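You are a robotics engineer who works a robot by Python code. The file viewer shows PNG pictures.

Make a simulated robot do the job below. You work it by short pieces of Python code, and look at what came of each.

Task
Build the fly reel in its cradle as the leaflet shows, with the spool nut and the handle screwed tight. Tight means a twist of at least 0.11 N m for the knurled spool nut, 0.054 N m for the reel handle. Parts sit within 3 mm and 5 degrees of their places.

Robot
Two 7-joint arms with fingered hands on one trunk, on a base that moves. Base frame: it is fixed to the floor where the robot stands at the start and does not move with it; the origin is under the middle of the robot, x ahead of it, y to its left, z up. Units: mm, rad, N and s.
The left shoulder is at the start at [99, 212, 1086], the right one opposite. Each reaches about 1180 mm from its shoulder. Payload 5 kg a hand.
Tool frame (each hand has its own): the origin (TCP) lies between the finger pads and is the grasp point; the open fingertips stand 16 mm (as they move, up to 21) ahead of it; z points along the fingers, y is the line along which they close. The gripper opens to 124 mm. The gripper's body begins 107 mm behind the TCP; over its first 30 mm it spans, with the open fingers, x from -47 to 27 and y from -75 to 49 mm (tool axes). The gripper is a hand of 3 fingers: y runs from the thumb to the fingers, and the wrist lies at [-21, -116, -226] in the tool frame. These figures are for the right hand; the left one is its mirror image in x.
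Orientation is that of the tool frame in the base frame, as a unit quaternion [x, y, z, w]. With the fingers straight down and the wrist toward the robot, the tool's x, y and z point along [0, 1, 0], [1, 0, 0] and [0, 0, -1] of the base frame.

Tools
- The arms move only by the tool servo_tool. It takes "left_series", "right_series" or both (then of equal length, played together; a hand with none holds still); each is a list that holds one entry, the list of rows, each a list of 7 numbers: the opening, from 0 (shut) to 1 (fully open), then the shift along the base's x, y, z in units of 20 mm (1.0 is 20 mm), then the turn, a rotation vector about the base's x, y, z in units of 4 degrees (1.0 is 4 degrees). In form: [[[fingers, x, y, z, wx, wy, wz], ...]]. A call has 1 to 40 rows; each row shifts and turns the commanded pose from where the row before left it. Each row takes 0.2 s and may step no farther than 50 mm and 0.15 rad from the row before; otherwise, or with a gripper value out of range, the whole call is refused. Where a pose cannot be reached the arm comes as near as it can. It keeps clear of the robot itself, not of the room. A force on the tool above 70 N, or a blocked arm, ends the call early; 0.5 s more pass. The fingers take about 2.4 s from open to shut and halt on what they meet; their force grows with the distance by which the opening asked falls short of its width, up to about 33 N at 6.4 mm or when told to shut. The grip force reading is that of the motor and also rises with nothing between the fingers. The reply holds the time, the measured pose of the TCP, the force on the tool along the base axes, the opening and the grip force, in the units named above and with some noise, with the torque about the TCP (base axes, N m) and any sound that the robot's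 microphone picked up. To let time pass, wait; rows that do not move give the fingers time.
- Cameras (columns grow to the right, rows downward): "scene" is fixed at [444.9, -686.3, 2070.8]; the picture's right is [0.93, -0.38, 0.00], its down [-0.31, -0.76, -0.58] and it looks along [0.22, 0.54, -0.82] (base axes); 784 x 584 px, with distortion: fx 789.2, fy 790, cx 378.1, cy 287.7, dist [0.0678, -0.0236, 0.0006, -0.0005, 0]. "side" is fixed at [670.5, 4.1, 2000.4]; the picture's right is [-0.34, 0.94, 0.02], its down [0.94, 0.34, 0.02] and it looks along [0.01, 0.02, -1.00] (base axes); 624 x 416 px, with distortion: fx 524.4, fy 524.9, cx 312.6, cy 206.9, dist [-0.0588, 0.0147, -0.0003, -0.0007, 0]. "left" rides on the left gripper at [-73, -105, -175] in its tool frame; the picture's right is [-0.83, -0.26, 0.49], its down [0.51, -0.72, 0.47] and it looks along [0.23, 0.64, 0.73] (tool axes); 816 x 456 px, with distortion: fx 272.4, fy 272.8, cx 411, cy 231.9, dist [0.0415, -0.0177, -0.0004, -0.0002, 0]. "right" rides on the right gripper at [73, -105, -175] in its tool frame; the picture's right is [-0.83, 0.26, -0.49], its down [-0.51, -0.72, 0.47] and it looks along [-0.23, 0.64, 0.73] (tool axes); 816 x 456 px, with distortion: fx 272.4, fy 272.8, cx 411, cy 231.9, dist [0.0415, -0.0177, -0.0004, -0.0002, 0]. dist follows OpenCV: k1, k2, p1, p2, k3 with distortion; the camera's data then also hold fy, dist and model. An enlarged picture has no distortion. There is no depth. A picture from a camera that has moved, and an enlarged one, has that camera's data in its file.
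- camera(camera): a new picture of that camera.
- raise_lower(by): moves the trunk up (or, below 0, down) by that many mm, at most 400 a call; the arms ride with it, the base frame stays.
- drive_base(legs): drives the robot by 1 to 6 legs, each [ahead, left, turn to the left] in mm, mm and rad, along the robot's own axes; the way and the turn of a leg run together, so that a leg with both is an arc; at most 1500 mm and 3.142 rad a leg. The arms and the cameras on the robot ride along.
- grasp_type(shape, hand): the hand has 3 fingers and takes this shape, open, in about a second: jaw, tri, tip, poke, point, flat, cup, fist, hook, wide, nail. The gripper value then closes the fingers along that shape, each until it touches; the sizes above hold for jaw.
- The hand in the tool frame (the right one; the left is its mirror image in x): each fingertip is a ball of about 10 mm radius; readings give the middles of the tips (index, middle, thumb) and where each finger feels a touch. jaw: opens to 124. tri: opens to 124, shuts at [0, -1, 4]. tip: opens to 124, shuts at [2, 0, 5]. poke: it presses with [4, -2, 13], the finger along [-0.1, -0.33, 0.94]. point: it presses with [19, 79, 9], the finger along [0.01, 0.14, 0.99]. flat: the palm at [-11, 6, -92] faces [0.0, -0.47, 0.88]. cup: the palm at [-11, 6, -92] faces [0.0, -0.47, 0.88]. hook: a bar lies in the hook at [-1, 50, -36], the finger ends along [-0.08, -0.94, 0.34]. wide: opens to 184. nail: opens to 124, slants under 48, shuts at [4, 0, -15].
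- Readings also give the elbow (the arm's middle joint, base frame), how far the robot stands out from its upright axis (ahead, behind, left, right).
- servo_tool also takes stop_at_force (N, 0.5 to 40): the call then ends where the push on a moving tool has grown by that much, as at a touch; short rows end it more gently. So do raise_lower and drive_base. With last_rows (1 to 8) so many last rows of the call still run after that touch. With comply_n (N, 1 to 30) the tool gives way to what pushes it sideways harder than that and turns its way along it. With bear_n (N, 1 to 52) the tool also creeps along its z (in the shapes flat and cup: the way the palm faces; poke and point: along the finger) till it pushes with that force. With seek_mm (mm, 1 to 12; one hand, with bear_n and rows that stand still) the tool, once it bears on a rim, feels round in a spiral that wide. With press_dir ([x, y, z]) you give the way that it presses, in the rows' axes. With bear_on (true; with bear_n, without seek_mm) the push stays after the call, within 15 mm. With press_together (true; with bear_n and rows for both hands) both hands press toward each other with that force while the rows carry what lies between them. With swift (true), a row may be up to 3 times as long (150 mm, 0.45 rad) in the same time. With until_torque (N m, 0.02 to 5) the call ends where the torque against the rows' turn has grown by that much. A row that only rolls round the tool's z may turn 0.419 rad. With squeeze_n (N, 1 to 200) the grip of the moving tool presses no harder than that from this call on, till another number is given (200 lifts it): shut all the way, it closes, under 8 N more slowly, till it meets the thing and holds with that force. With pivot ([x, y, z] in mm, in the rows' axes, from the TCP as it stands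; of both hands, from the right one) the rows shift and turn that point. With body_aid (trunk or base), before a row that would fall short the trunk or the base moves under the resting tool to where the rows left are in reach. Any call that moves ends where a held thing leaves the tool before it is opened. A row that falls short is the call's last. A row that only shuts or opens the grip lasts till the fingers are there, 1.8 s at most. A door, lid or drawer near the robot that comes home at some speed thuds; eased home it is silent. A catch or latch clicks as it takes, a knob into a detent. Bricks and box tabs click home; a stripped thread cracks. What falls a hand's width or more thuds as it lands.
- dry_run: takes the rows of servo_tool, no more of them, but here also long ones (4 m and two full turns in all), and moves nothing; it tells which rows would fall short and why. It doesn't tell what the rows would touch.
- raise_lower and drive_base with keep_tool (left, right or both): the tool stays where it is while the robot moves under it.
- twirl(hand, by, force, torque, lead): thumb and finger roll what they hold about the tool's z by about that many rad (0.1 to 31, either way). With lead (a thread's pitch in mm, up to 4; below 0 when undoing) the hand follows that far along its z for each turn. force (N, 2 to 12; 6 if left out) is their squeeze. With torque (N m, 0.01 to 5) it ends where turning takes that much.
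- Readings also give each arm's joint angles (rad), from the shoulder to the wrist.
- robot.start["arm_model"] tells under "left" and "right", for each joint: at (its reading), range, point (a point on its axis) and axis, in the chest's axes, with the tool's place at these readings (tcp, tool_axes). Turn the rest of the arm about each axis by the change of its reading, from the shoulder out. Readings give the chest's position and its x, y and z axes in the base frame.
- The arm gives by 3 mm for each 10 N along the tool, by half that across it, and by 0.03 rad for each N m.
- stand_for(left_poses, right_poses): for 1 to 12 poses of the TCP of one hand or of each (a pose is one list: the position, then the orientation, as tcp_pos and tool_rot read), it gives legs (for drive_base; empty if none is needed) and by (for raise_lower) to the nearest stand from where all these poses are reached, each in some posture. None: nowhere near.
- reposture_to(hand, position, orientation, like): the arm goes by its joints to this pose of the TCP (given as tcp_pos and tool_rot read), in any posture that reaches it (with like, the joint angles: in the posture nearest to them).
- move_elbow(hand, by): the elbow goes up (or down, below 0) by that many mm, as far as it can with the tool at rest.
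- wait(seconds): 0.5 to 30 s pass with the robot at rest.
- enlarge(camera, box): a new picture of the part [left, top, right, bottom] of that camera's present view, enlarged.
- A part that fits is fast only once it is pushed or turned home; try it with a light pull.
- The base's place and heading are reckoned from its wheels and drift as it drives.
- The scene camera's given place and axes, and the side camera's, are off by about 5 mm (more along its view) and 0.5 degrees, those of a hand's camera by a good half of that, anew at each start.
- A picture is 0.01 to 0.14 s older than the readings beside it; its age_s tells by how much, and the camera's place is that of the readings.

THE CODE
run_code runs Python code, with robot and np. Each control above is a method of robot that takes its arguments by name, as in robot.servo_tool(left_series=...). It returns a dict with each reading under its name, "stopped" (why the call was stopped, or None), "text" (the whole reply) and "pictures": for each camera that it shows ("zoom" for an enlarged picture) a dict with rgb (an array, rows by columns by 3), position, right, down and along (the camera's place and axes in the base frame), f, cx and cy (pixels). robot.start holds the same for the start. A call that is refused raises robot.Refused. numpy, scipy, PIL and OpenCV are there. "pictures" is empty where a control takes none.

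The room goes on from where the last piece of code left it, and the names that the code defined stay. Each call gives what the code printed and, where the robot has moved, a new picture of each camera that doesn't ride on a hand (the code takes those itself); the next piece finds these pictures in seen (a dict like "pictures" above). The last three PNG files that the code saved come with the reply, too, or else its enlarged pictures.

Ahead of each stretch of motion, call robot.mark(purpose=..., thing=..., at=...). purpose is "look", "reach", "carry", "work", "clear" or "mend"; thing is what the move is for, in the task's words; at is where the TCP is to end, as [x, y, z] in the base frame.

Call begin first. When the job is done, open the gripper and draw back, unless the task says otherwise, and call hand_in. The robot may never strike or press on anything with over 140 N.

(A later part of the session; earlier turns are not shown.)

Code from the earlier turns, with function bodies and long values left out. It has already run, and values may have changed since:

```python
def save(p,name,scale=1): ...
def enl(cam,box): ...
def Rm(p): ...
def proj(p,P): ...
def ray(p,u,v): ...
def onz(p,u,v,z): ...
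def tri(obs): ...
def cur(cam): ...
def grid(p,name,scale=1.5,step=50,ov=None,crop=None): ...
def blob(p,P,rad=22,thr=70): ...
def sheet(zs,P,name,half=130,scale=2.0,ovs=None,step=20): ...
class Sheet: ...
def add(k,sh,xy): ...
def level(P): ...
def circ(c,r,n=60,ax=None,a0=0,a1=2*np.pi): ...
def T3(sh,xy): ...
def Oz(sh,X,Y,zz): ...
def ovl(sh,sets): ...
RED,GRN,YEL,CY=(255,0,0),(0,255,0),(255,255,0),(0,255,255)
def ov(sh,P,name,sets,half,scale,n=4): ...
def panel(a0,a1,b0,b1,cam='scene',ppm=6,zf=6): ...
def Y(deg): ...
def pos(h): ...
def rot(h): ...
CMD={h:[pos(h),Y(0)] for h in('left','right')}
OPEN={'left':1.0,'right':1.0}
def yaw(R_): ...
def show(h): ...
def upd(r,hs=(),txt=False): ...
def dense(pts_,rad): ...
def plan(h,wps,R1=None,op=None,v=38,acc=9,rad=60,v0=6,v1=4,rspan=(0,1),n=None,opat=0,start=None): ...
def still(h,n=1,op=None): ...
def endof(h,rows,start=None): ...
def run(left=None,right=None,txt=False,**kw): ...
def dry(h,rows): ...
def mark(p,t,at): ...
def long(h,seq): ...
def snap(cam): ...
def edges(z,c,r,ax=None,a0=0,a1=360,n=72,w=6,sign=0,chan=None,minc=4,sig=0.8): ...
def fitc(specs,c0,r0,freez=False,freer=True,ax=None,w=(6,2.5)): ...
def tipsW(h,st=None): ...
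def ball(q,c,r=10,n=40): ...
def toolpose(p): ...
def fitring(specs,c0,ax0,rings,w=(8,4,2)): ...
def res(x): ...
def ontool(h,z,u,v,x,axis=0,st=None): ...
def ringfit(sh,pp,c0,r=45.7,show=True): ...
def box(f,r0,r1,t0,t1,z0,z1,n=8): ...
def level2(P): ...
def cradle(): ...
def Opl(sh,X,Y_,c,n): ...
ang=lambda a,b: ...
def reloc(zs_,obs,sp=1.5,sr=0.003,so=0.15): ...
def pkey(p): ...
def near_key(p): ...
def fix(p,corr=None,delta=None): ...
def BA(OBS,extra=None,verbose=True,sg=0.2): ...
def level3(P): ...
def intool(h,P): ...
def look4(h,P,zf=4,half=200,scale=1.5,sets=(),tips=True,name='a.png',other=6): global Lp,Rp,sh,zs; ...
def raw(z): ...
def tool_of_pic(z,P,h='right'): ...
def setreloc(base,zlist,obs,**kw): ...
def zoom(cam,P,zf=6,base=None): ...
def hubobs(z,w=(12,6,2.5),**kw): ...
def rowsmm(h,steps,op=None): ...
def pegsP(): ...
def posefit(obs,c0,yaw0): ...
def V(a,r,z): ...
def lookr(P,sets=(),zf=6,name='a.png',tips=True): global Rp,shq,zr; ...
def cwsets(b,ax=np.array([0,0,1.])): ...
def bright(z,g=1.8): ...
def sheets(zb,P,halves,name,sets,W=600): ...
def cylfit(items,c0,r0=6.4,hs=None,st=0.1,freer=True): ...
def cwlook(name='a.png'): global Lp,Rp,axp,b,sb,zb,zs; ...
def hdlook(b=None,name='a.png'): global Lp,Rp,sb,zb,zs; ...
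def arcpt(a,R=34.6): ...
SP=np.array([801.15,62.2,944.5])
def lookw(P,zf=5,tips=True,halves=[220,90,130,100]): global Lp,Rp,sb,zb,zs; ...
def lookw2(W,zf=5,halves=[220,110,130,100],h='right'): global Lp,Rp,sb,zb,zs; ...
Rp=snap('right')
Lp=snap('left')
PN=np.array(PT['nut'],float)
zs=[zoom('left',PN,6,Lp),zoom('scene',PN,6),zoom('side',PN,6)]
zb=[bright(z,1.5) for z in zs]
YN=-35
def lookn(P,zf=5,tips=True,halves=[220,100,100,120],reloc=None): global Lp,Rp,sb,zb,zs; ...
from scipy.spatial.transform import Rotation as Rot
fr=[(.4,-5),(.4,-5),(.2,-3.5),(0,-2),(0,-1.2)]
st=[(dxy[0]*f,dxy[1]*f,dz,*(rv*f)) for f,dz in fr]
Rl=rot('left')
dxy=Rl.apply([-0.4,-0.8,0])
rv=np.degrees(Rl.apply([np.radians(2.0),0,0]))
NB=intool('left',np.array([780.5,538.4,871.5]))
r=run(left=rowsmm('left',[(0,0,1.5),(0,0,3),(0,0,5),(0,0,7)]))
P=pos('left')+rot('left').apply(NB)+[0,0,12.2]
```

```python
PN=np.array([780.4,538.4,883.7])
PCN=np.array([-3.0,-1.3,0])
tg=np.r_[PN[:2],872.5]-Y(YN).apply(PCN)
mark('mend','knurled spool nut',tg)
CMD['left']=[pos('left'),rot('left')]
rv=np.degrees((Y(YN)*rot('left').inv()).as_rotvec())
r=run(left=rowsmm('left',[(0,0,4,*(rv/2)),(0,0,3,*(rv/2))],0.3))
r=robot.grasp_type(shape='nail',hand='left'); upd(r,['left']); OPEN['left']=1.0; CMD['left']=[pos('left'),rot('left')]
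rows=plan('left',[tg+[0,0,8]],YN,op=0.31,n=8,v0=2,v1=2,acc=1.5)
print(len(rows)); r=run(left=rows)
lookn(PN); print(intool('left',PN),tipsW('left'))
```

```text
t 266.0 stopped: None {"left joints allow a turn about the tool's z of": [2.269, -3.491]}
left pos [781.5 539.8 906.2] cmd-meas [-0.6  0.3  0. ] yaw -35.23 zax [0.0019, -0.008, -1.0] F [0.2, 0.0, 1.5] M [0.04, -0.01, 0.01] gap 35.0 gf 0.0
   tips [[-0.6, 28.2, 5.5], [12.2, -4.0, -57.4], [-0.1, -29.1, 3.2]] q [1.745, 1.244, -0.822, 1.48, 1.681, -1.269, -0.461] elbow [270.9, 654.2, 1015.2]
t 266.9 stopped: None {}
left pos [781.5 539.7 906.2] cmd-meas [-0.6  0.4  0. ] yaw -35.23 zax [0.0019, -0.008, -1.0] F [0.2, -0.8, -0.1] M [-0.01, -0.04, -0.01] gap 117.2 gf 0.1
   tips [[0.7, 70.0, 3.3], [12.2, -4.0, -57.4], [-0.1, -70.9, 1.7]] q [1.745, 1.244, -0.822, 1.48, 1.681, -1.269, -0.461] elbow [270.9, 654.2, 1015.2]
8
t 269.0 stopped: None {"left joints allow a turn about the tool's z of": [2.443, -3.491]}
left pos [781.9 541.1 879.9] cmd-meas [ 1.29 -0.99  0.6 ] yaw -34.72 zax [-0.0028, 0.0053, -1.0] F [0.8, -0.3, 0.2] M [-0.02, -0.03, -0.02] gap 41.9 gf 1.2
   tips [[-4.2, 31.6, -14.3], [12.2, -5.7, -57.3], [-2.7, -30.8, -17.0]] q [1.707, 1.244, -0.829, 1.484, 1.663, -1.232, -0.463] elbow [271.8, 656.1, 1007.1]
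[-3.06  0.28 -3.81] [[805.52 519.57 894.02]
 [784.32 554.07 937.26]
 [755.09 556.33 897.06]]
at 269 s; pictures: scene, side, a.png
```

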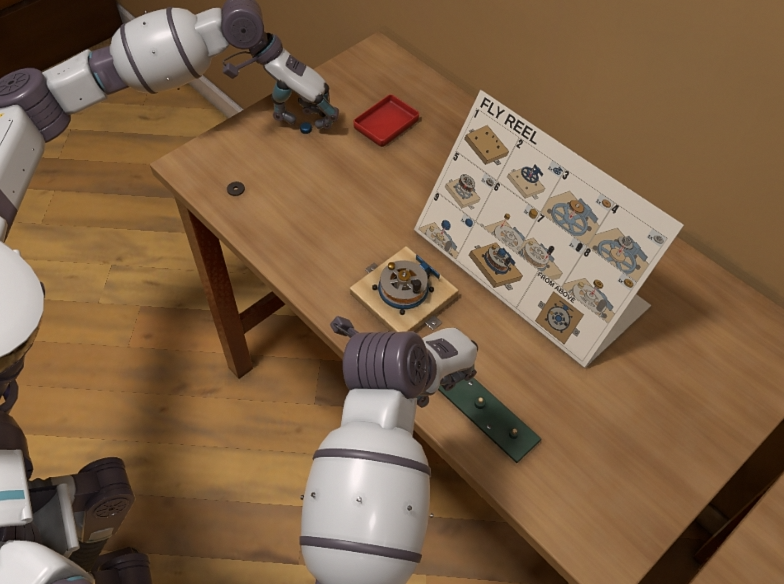

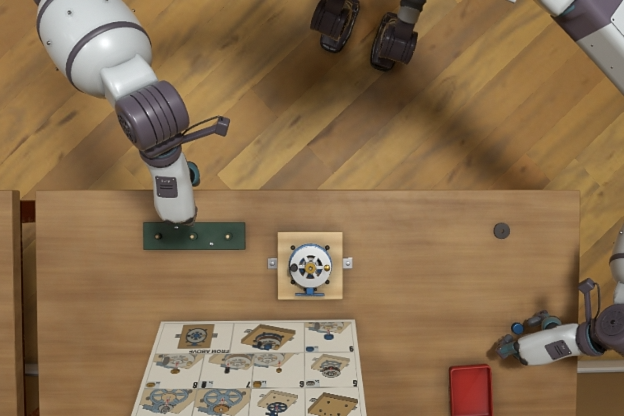

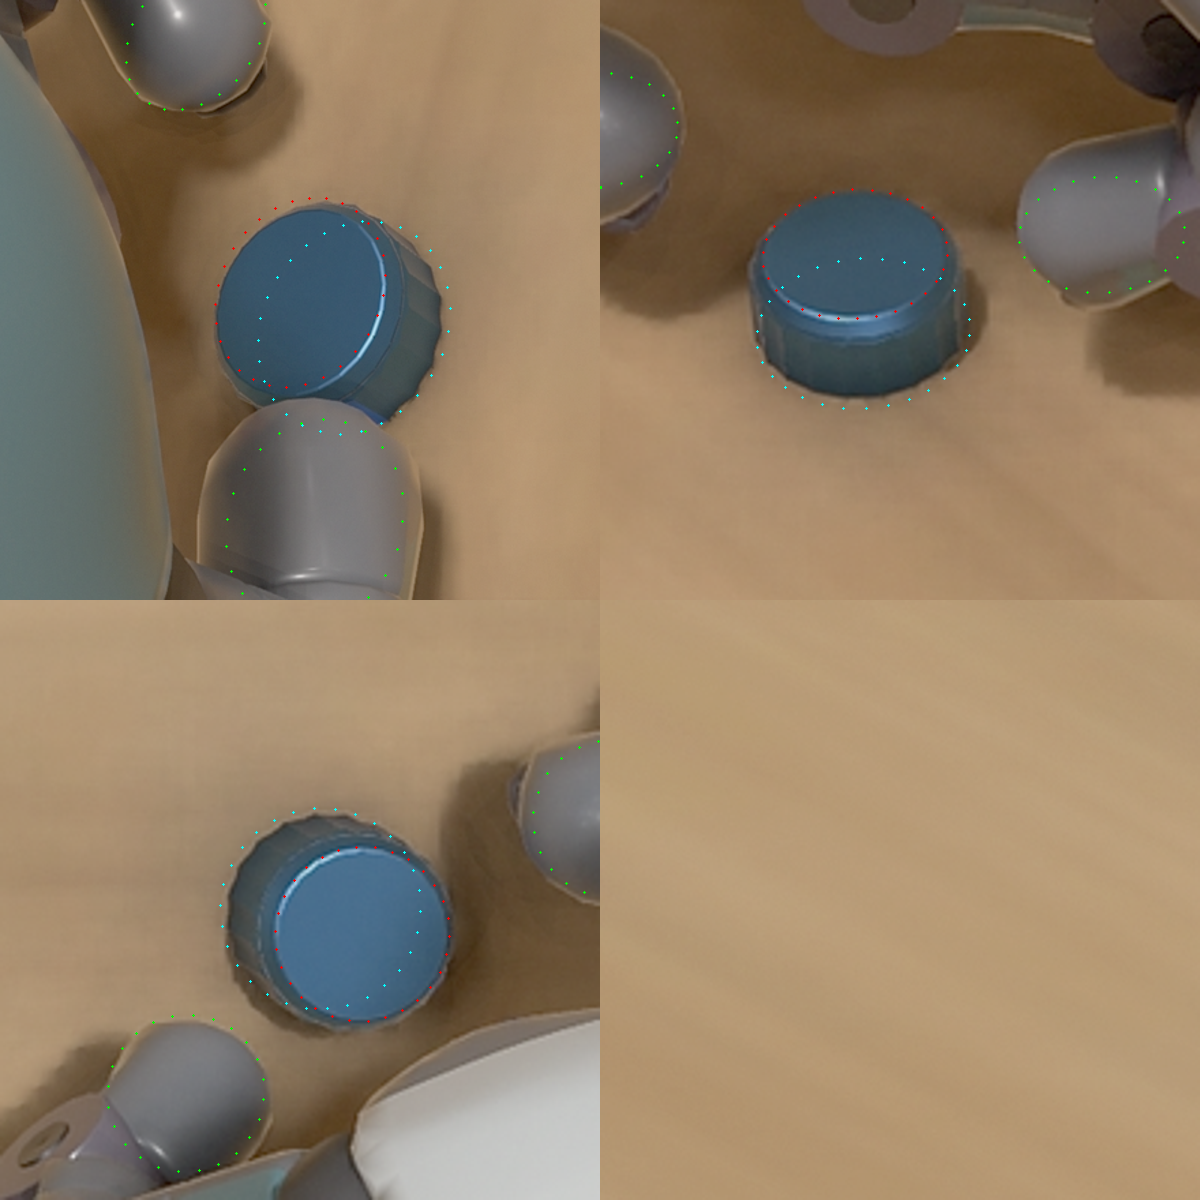

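```python
mark('reach','knurled spool nut',pos('left')+[0,0,-13.5])
r=run(left=rowsmm('left',[(0,0,-5),(0,0,-4),(0,0,-2.5)],0.27))
r=run(left=still('left',3)+still('left',3,0.0),squeeze_n=5,bear_n=3)
print(r.get('left_touch'),r.get('left_mean force'))
lookn(PN); print(intool('left',PN),tipsW('left'))
```

```text
t 270.0 stopped: None {"left joints allow a turn about the tool's z of": [2.443, -3.491]}
left pos [781.1 540.5 868.6] cmd-meas [ 2.09 -0.39  0.4 ] yaw -34.72 zax [-0.0028, 0.0053, -1.0] F [-0.4, 0.2, 0.6] M [-0.06, -0.01, 0.0] gap 32.9 gf 0.1
   tips [[-3.5, 26.3, -13.8], [12.8, -5.4, -56.9], [-3.1, -27.0, -16.4]] q [1.688, 1.246, -0.831, 1.487, 1.663, -1.211, -0.466] elbow [267.9, 658.6, 1005.9]
t 272.9 stopped: None {'left_mean force': [0.33, -0.19, 1.83], 'left_touch': [[-7.1, 11.2, -10.5], None, [-2.2, -14.4, -15.7]], 'right_mean force': [0.02, 0.01, -0.02], "left joints allow a turn about the tool's z of": [2.443, -3.491]}
left pos [782.7 541.5 864.6] cmd-meas [0. 0. 0.] yaw -34.72 zax [-0.0028, 0.0053, -1.0] F [0.9, -0.2, 3.4] M [-0.03, 0.0, 0.02] gap 19.4 gf 4.8
   tips [[-5.2, 18.3, -15.0], [12.5, -3.3, -69.2], [-2.6, -21.9, -17.5]] q [1.677, 1.248, -0.829, 1.489, 1.665, -1.203, -0.469] elbow [263.8, 657.7, 1003.4]
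[[-7.1, 11.2, -10.5], None, [-2.2, -14.4, -15.7]] [0.33, -0.19, 1.83]
[ -3.8   -0.23 -19.11] [[794.82 526.72 879.49]
 [787.3  553.29 933.85]
 [763.27 551.74 882.21]]
at 273 s; pictures: scene, side, a.png
```

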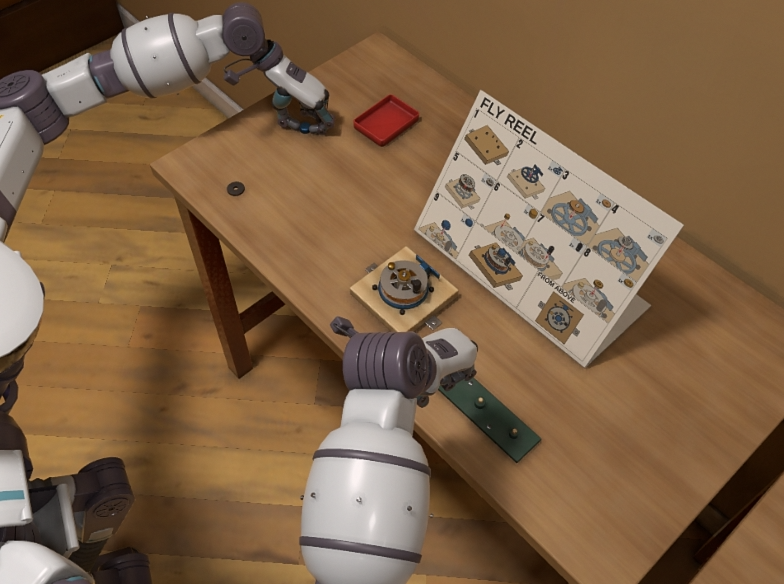

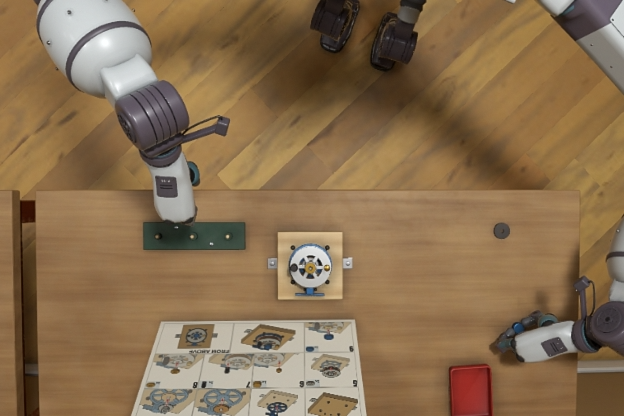

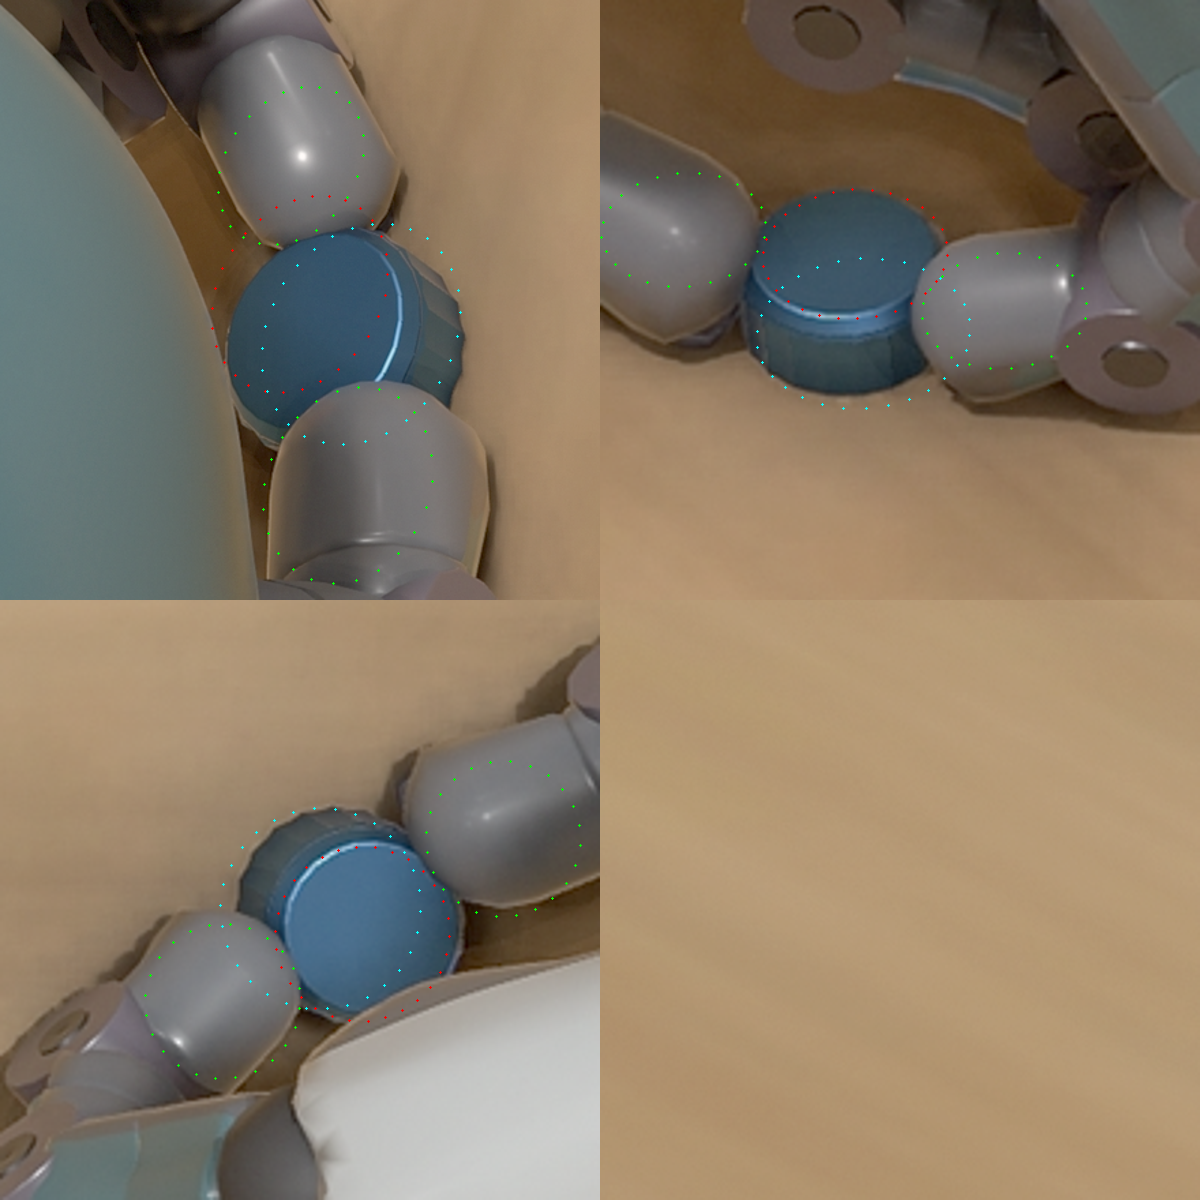

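```python
CMD['left']=[pos('left'),rot('left')]
NB=np.array([-2.5,-2.0,-6.5])
mark('carry','knurled spool nut',SP+[0,0,12])
r=run(left=rowsmm('left',[(0,0,2),(0,0,4),(0,0,6),(0,0,8)]))
print(r.get('left_touch'))
P=pos('left')+rot('left').apply(NB)+[0,0,12.2]
lookn(P,tips=False)
```

```text
t 274.2 stopped: None {'left_touch': [[-4.4, 9.9, -12.0], None, [-2.8, -14.1, -11.6]], "left joints allow a turn about the tool's z of": [2.443, -3.491]}
left pos [780.9 540.  883.2] cmd-meas [1.8 1.5 1.4] yaw -34.72 zax [-0.0028, 0.0053, -1.0] F [-0.3, 0.2, -0.3] M [0.02, 0.01, 0.0] gap 17.2 gf 5.4
   tips [[-4.3, 18.0, -13.8], [12.5, -3.3, -69.2], [-3.4, -22.0, -16.6]] q [1.702, 1.244, -0.815, 1.487, 1.66, -1.237, -0.459] elbow [269.6, 655.2, 1007.1]
[[-4.4, 9.9, -12.0], None, [-2.8, -14.1, -11.6]]
at 274 s; pictures: scene, side, a.png
```

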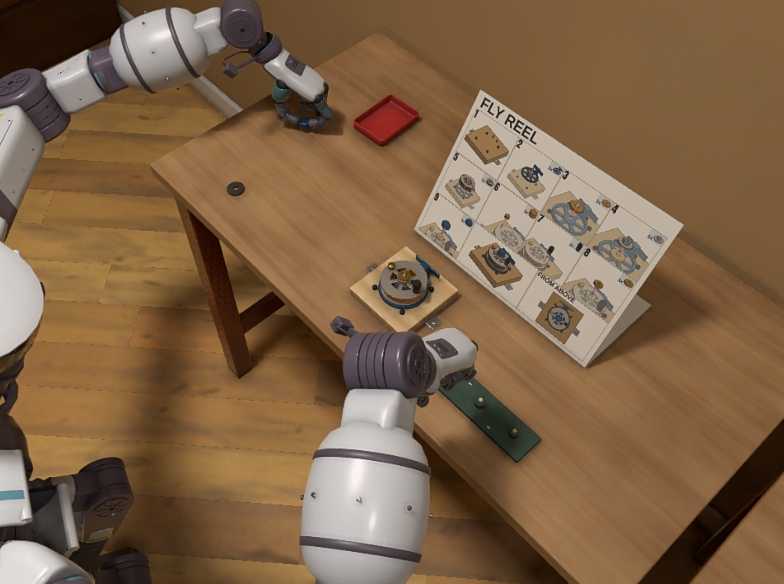

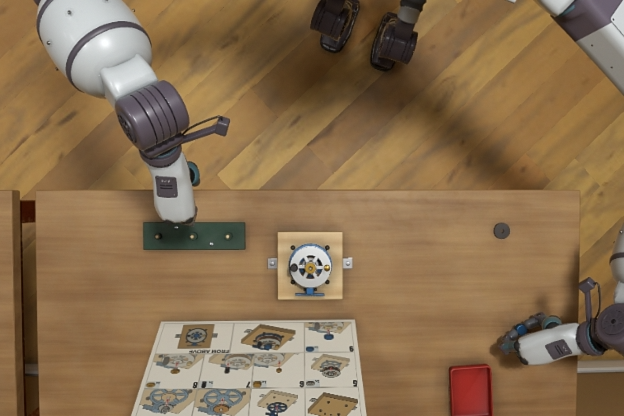

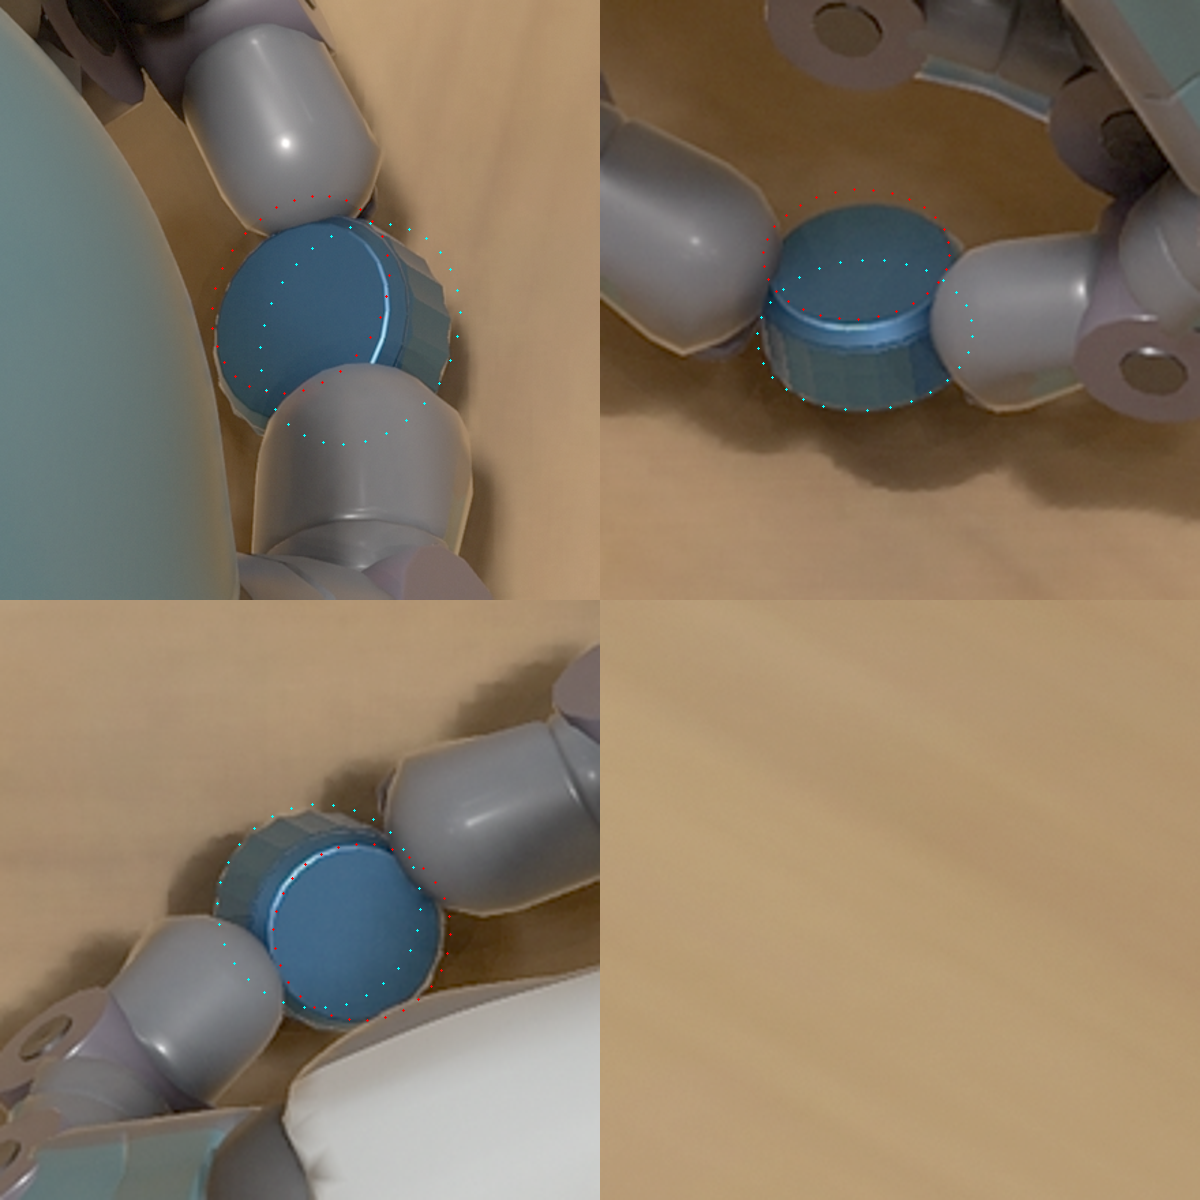

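```python
sb=sheets(zb[:3],P-[0,0,5],[130,60,65],'a.png',[],W=700)
```

```text
at 274 s; pictures: a.png
```

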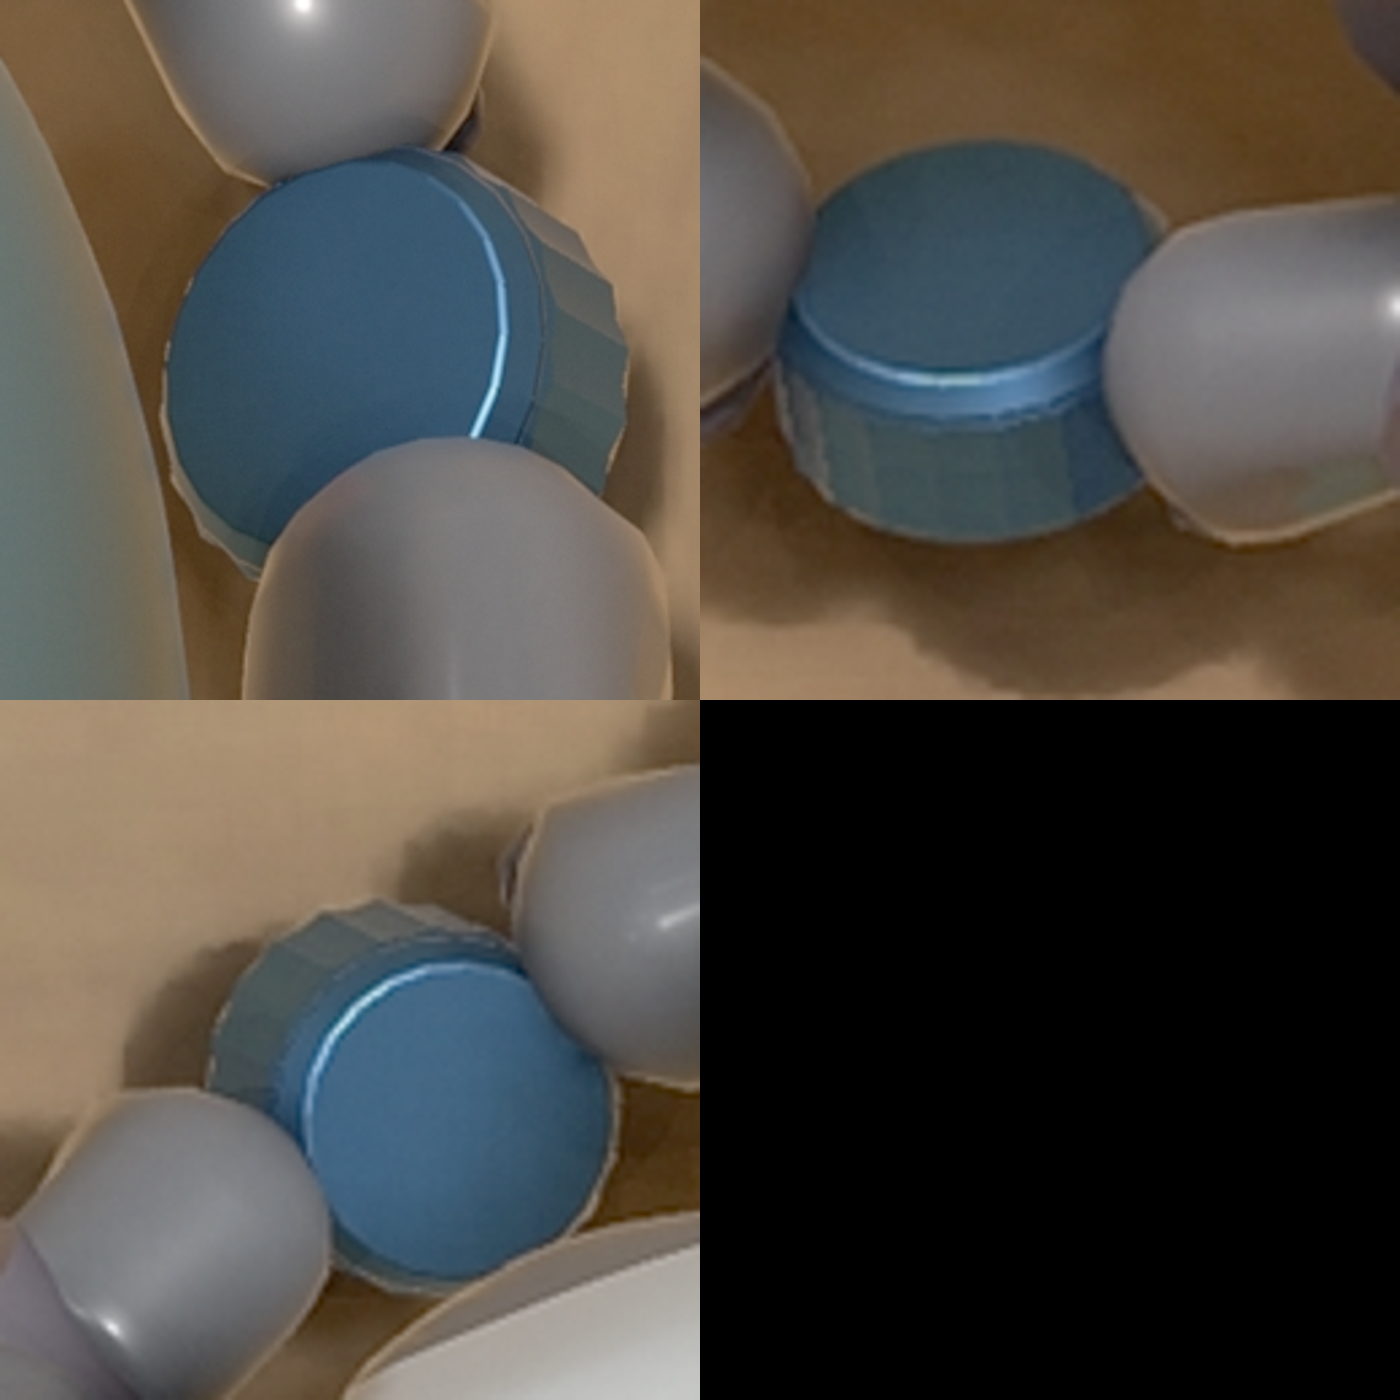

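```python
cl=[(168,375,'t'),(197,280,'t'),(250,208,'t'),(340,163,'t'),(425,173,'t'),(480,235,'t'),(504,320,'t'),(482,420,'t'),(200,495,'t'),(250,537,'t'),
(612,282,'b'),(629,352,'b'),(622,430,'b'),(582,235,'b'),
(820,212,'t'),(900,158,'t'),(990,140,'t'),(1080,160,'t'),(1140,210,'t'),(830,337,'t'),(900,373,'t'),(970,382,'t'),(1060,358,'t'),(830,497,'b'),(900,532,'b'),(975,542,'b'),(1060,528,'b'),(1130,492,'b'),
(308,1110,'t'),(330,1040,'t'),(385,985,'t'),(460,963,'t'),(610,1120,'t'),(590,1200,'t'),(440,1280,'t'),(370,1252,'t'),(207,1080,'b'),(230,1005,'b'),(300,930,'b'),(378,899,'b')]
it=[(*sb(x,y),k) for x,y,k in cl]
c,n_,r_,H=cylfit(it,P-[0,0,13],12.6,hs={'b':(0,0,False),'t':(12,-1.7,True)},st=0.5)
NB=intool('left',c); NA=rot('left').inv().apply(n_); print('bottom in tool',NB,'axis in tool',NA,np.degrees(np.arccos(abs(NA[2]))))
sets=[(circ(c,r_,40,ax=n_),CY),(circ(c+H['t']*n_,r_-1.7,40,ax=n_),RED)]
sb2=sheets(zb[:3],P-[0,0,5],[130,60,65],'b.png',sets,W=500)
```

```text
[779.11 540.52 886.65] [-0.009, 0.052, 0.999] r 12.64 {'b': 0, 't': np.float64(11.09584608713569)} [ 0.14 -0.06 -0.04 -0.23 -0.26 -0.5  -0.12  0.04  0.18  0.22 -0.11 -0.15 -0.17 -0.04 -0.06  0.08  0.26  0.1   0.03 -0.32 -0.18  0.01 -0.18 -0.11 -0.03  0.03
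 -0.06 -0.25  0.67  0.92  0.92  0.71 -0.86 -0.85 -0.29  0.    0.86  0.68  0.53  0.73 -0.    0.02  0.01 -0.18]
bottom in tool [-0.58 -1.79 -3.44] axis in tool [ 0.04 -0.04 -1.  ] 3.3818601675612423
at 274 s; pictures: b.png
```

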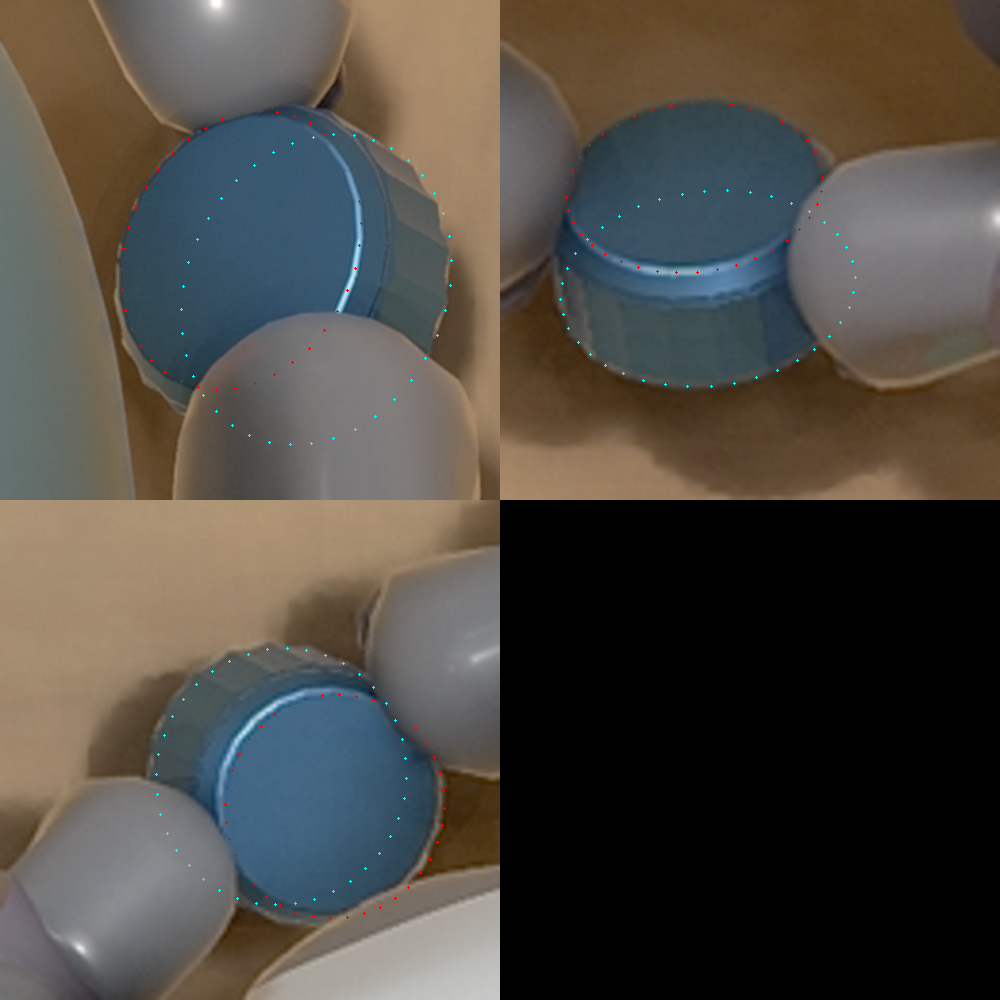

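```python
NB=np.array([-1.2,-1.8,-4.2])
ax=np.cross(NA,[0,0,-1.]); Rc=Rot.from_rotvec(ax/np.linalg.norm(ax)*np.arcsin(np.linalg.norm(ax))*0.85)
RT=Y(20)*Rc; print(RT.apply(NA))
tg=SP+[0,0,14]-RT.apply(NB); print(tg)
CMD['left'][0]=pos('left')
mark('carry','knurled spool nut',tg)
p=pos('left')
rows=plan('left',[p+[0,-15,14],np.array([785,330,905.]),np.array([795,180,975.]),tg+[0,8,22],tg],RT,v=34,acc=7,v0=5,v1=3,rad=45,rspan=(0.03,0.85))
print(len(rows)); dry('left',rows)
r=run(left=rows); print(r.get('left_touch'))
def lookn2(NBt=None,halves=[200,150,100,100],P=None,n=None):
    global Rp,Lp,zs,zb,sb
    if P is None: P=pos('left')+rot('left').apply(NB if NBt is None else NBt)
    n=np.array([0,0,1.]) if n is None else n
    print('pred bottom-SP',P-SP)
    Rp=snap('right'); Lp=snap('left'); C=(P+[0,0,6]+SP)/2
    zs=[zoom('left',C,5,Lp),zoom('right',C,6,Rp),zoom('scene',C,6),zoom('side',C,6)]
    zb=[bright(z,1.6) for z in zs]
    sets=[(circ(P+11.1*n,10.9,30,ax=n),RED),(circ(P,12.6,30,ax=n),CY),(circ(SP,2.3,12),GRN),(circ(SP-[0,0,9.3],10.8,30),GRN)]
    sb=sheets(zb,C,halves,'a.png',sets); return P
P=lookn2()
```

```text
[-0.01  0.    1.  ]
[802.24  64.03 954.28]
20
every row is in reach
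left fingertips at the last pose, as now bent (base frame): [[823.0, 66.0, 967.0], [800.0, 74.0, 1024.0], [785.0, 54.0, 971.0]]
t 278.8 stopped: None {'left_touch': [[-1.0, 10.4, -6.7], None, [-0.2, -14.0, -7.6]], "left joints allow a turn about the tool's z of": [4.014, -2.094]}
left pos [803.5  64.1 954.3] cmd-meas [-1.26 -0.07 -0.02] yaw 20.09 zax [-0.0506, 0.0183, -0.9985] F [-0.2, -0.5, 0.5] M [0.03, -0.06, 0.01] gap 16.5 gf 4.8
   tips [[-5.9, 17.1, -13.7], [12.5, -3.3, -69.2], [-3.4, -22.0, -16.6]] q [2.21, 0.559, -1.332, 1.794, 0.998, -1.799, 1.431] elbow [526.4, 433.7, 1083.2]
[[-1.0, 10.4, -6.7], None, [-0.2, -14.0, -7.6]]
pred bottom-SP [ 1.28  0.08 14.03]
at 279 s; pictures: scene, side, a.png
```

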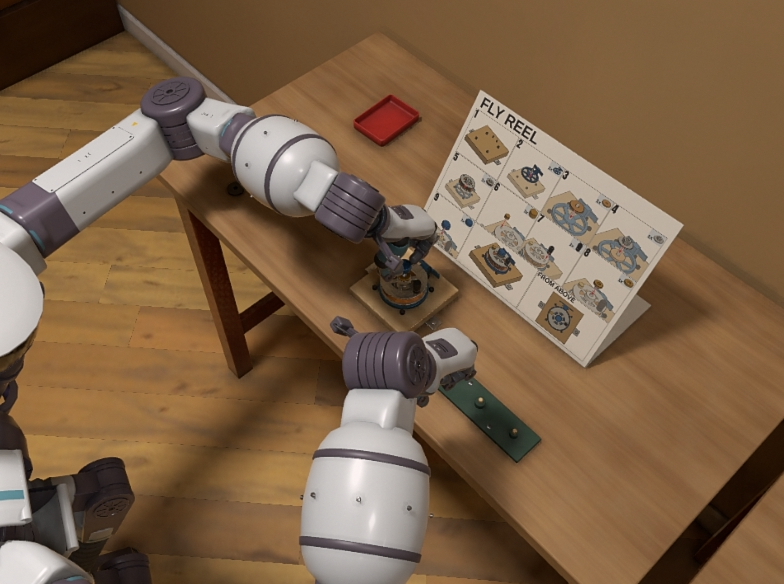

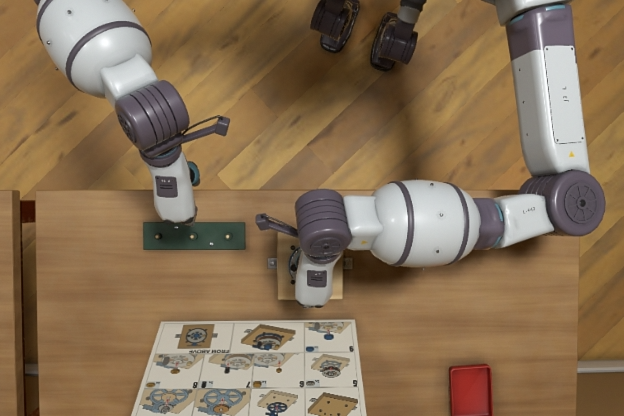

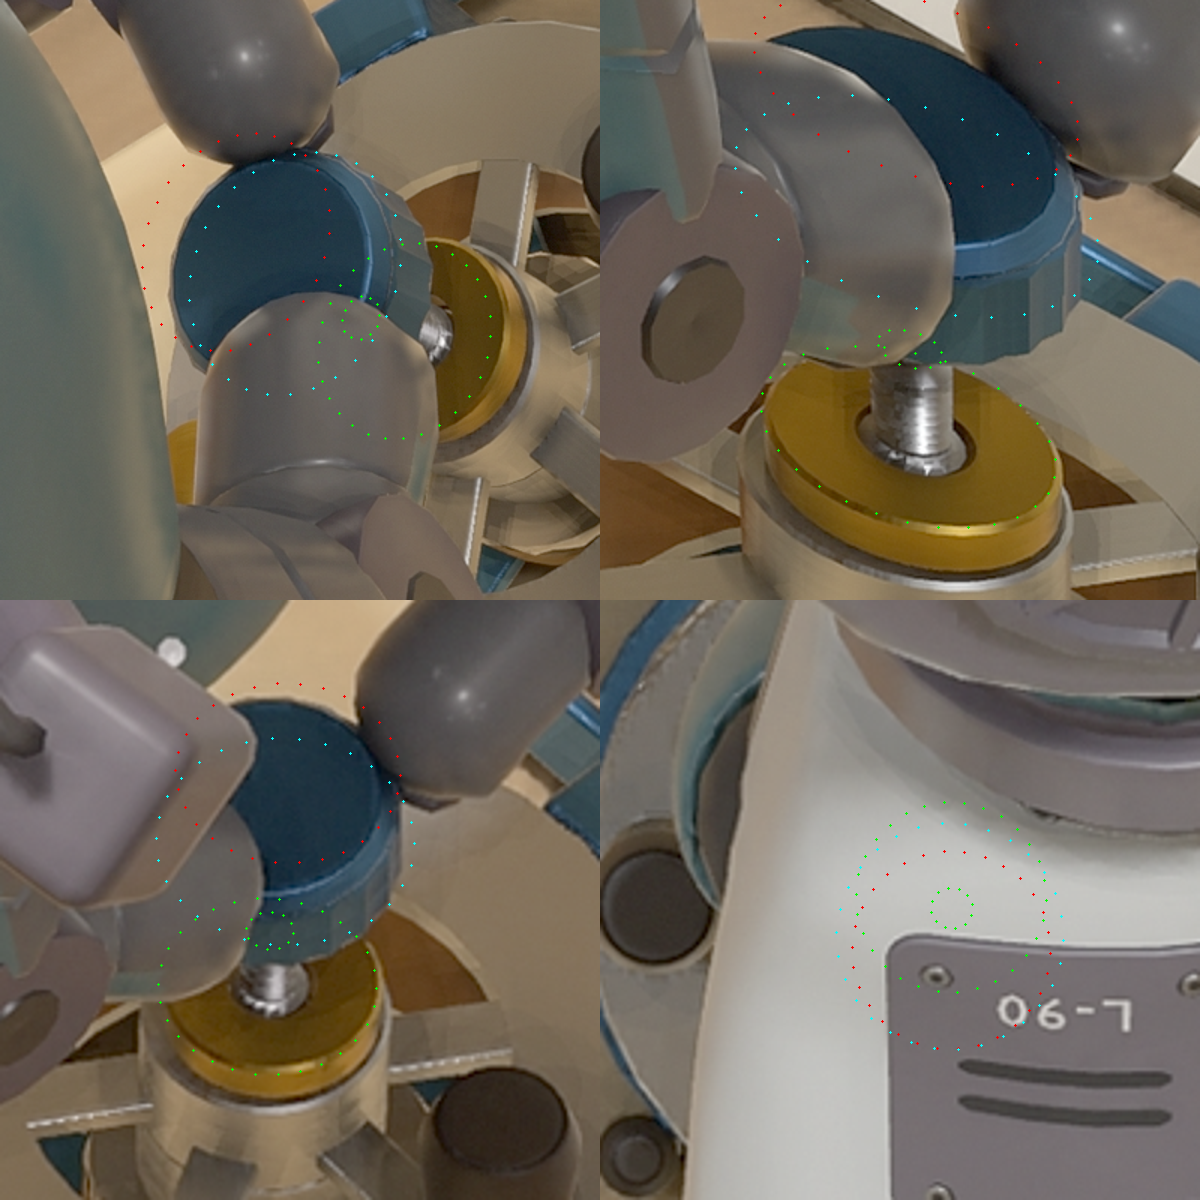

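```python
sb=sheets(zb[:3],P+[0,0,0],[125,125,65],'a.png',[],W=700)
```

```text
at 279 s; pictures: a.png
```

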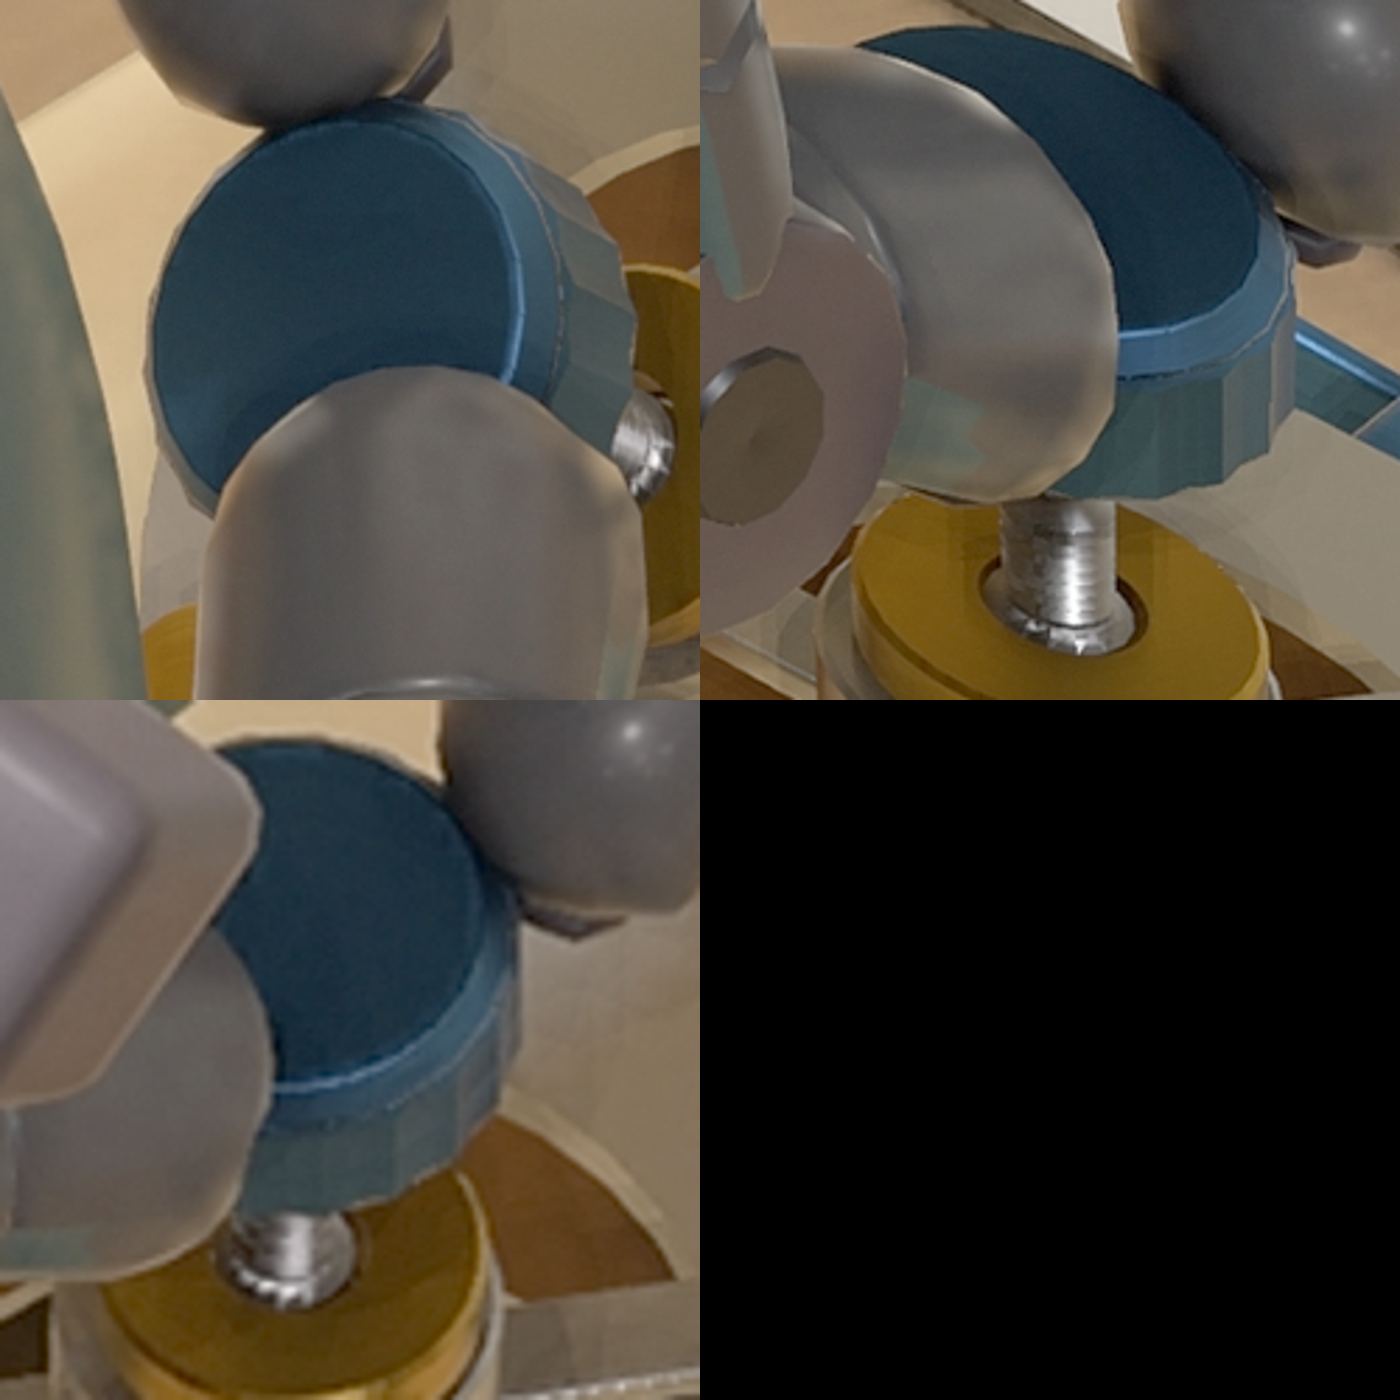

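```python
clL=[(154,350,'t'),(180,235,'t'),(260,152,'t'),(355,120,'t'),(450,155,'t'),(505,235,'t'),(516,320,'t'),(508,375,'t'),(175,440,'t'),(617,243,'b'),(636,322,'b'),(632,392,'b'),(582,192,'b')]
clR=[(865,46,'t'),(950,27,'t'),(1030,38,'t'),(1120,70,'t'),(1195,120,'t'),(1245,180,'t'),(1257,235,'t'),(1230,292,'t'),(1170,327,'t'),(1125,335,'t'),(1270,452,'b'),(1222,481,'b'),(1150,497,'b'),(1070,498,'b'),(1293,400,'b'),
(230,752,'t'),(310,742,'t'),(390,768,'t'),(450,820,'t'),(479,900,'t'),(462,985,'t'),(400,1052,'t'),(330,1084,'t'),(280,1090,'t'),(520,1040,'b'),(497,1108,'b'),(455,1160,'b'),(395,1196,'b'),(320,1213,'b'),(250,1211,'b')]
hsN={'b':(0,0,False),'t':(11.1,-1.7,True)}
c,n_,r_,H=cylfit([(*sb(x,y),k) for x,y,k in clR],P-[0,0,4],12.6,hs=hsN,st=0.5); print('R+S',c-SP,np.degrees(np.arccos(n_[2])))
c1,n1,r1,H1=cylfit([(*sb(x,y),k) for x,y,k in clL+clR],P-[0,0,4],12.6,hs=hsN,st=0.5); print('all',c1-SP,np.degrees(np.arccos(n1[2])))
sets=[(circ(c,r_,40,ax=n_),CY),(circ(c+H['t']*n_,r_-1.7,40,ax=n_),RED),(circ(SP-[0,0,9.3],10.8,30),GRN),(circ(SP-[0,0,9.3],4.4,20),GRN)]
sb2=sheets(zb[:3],P-[0,0,6],[170,170,90],'b.png',sets,W=700)
```

```text
[802.88  64.77 952.94] [-0.132, -0.089, 0.987] r 12.46 {'b': 0, 't': np.float64(11.368400849509777)} [ 0.04  0.03 -0.14 -0.09  0.03  0.3   0.31  0.12  0.1   0.08  0.49  0.17 -0.04  0.1   0.32  0.08  0.16 -0.07 -0.19 -0.3  -0.24 -0.22 -0.1  -0.07 -0.27 -0.13
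 -0.01 -0.07 -0.22 -0.23 -0.04 -0.03 -0.04  0.05]
R+S [1.73 2.57 8.44] 9.158046247252262
[801.5   62.89 954.78] [-0.108, -0.07, 0.992] r 12.55 {'b': 0, 't': np.float64(11.02040322636981)} [-1.31 -0.92 -0.56  0.43  1.1   1.37  1.32  1.3  -1.31  1.61  1.57  1.47  1.38  0.13  0.14 -0.06 -0.1  -0.13 -0.06 -0.17 -0.22  0.03  0.12  0.15  0.01 -0.04
  0.19 -0.1   0.63  0.85  0.65  0.39 -0.05 -0.36 -0.61 -0.6  -0.64 -0.04 -0.2  -0.3  -0.53 -0.83 -0.94 -0.03 -0.02 -0.01 -0.02]
all [ 0.35  0.69 10.28] 7.392110510400068
at 279 s; pictures: b.png
```

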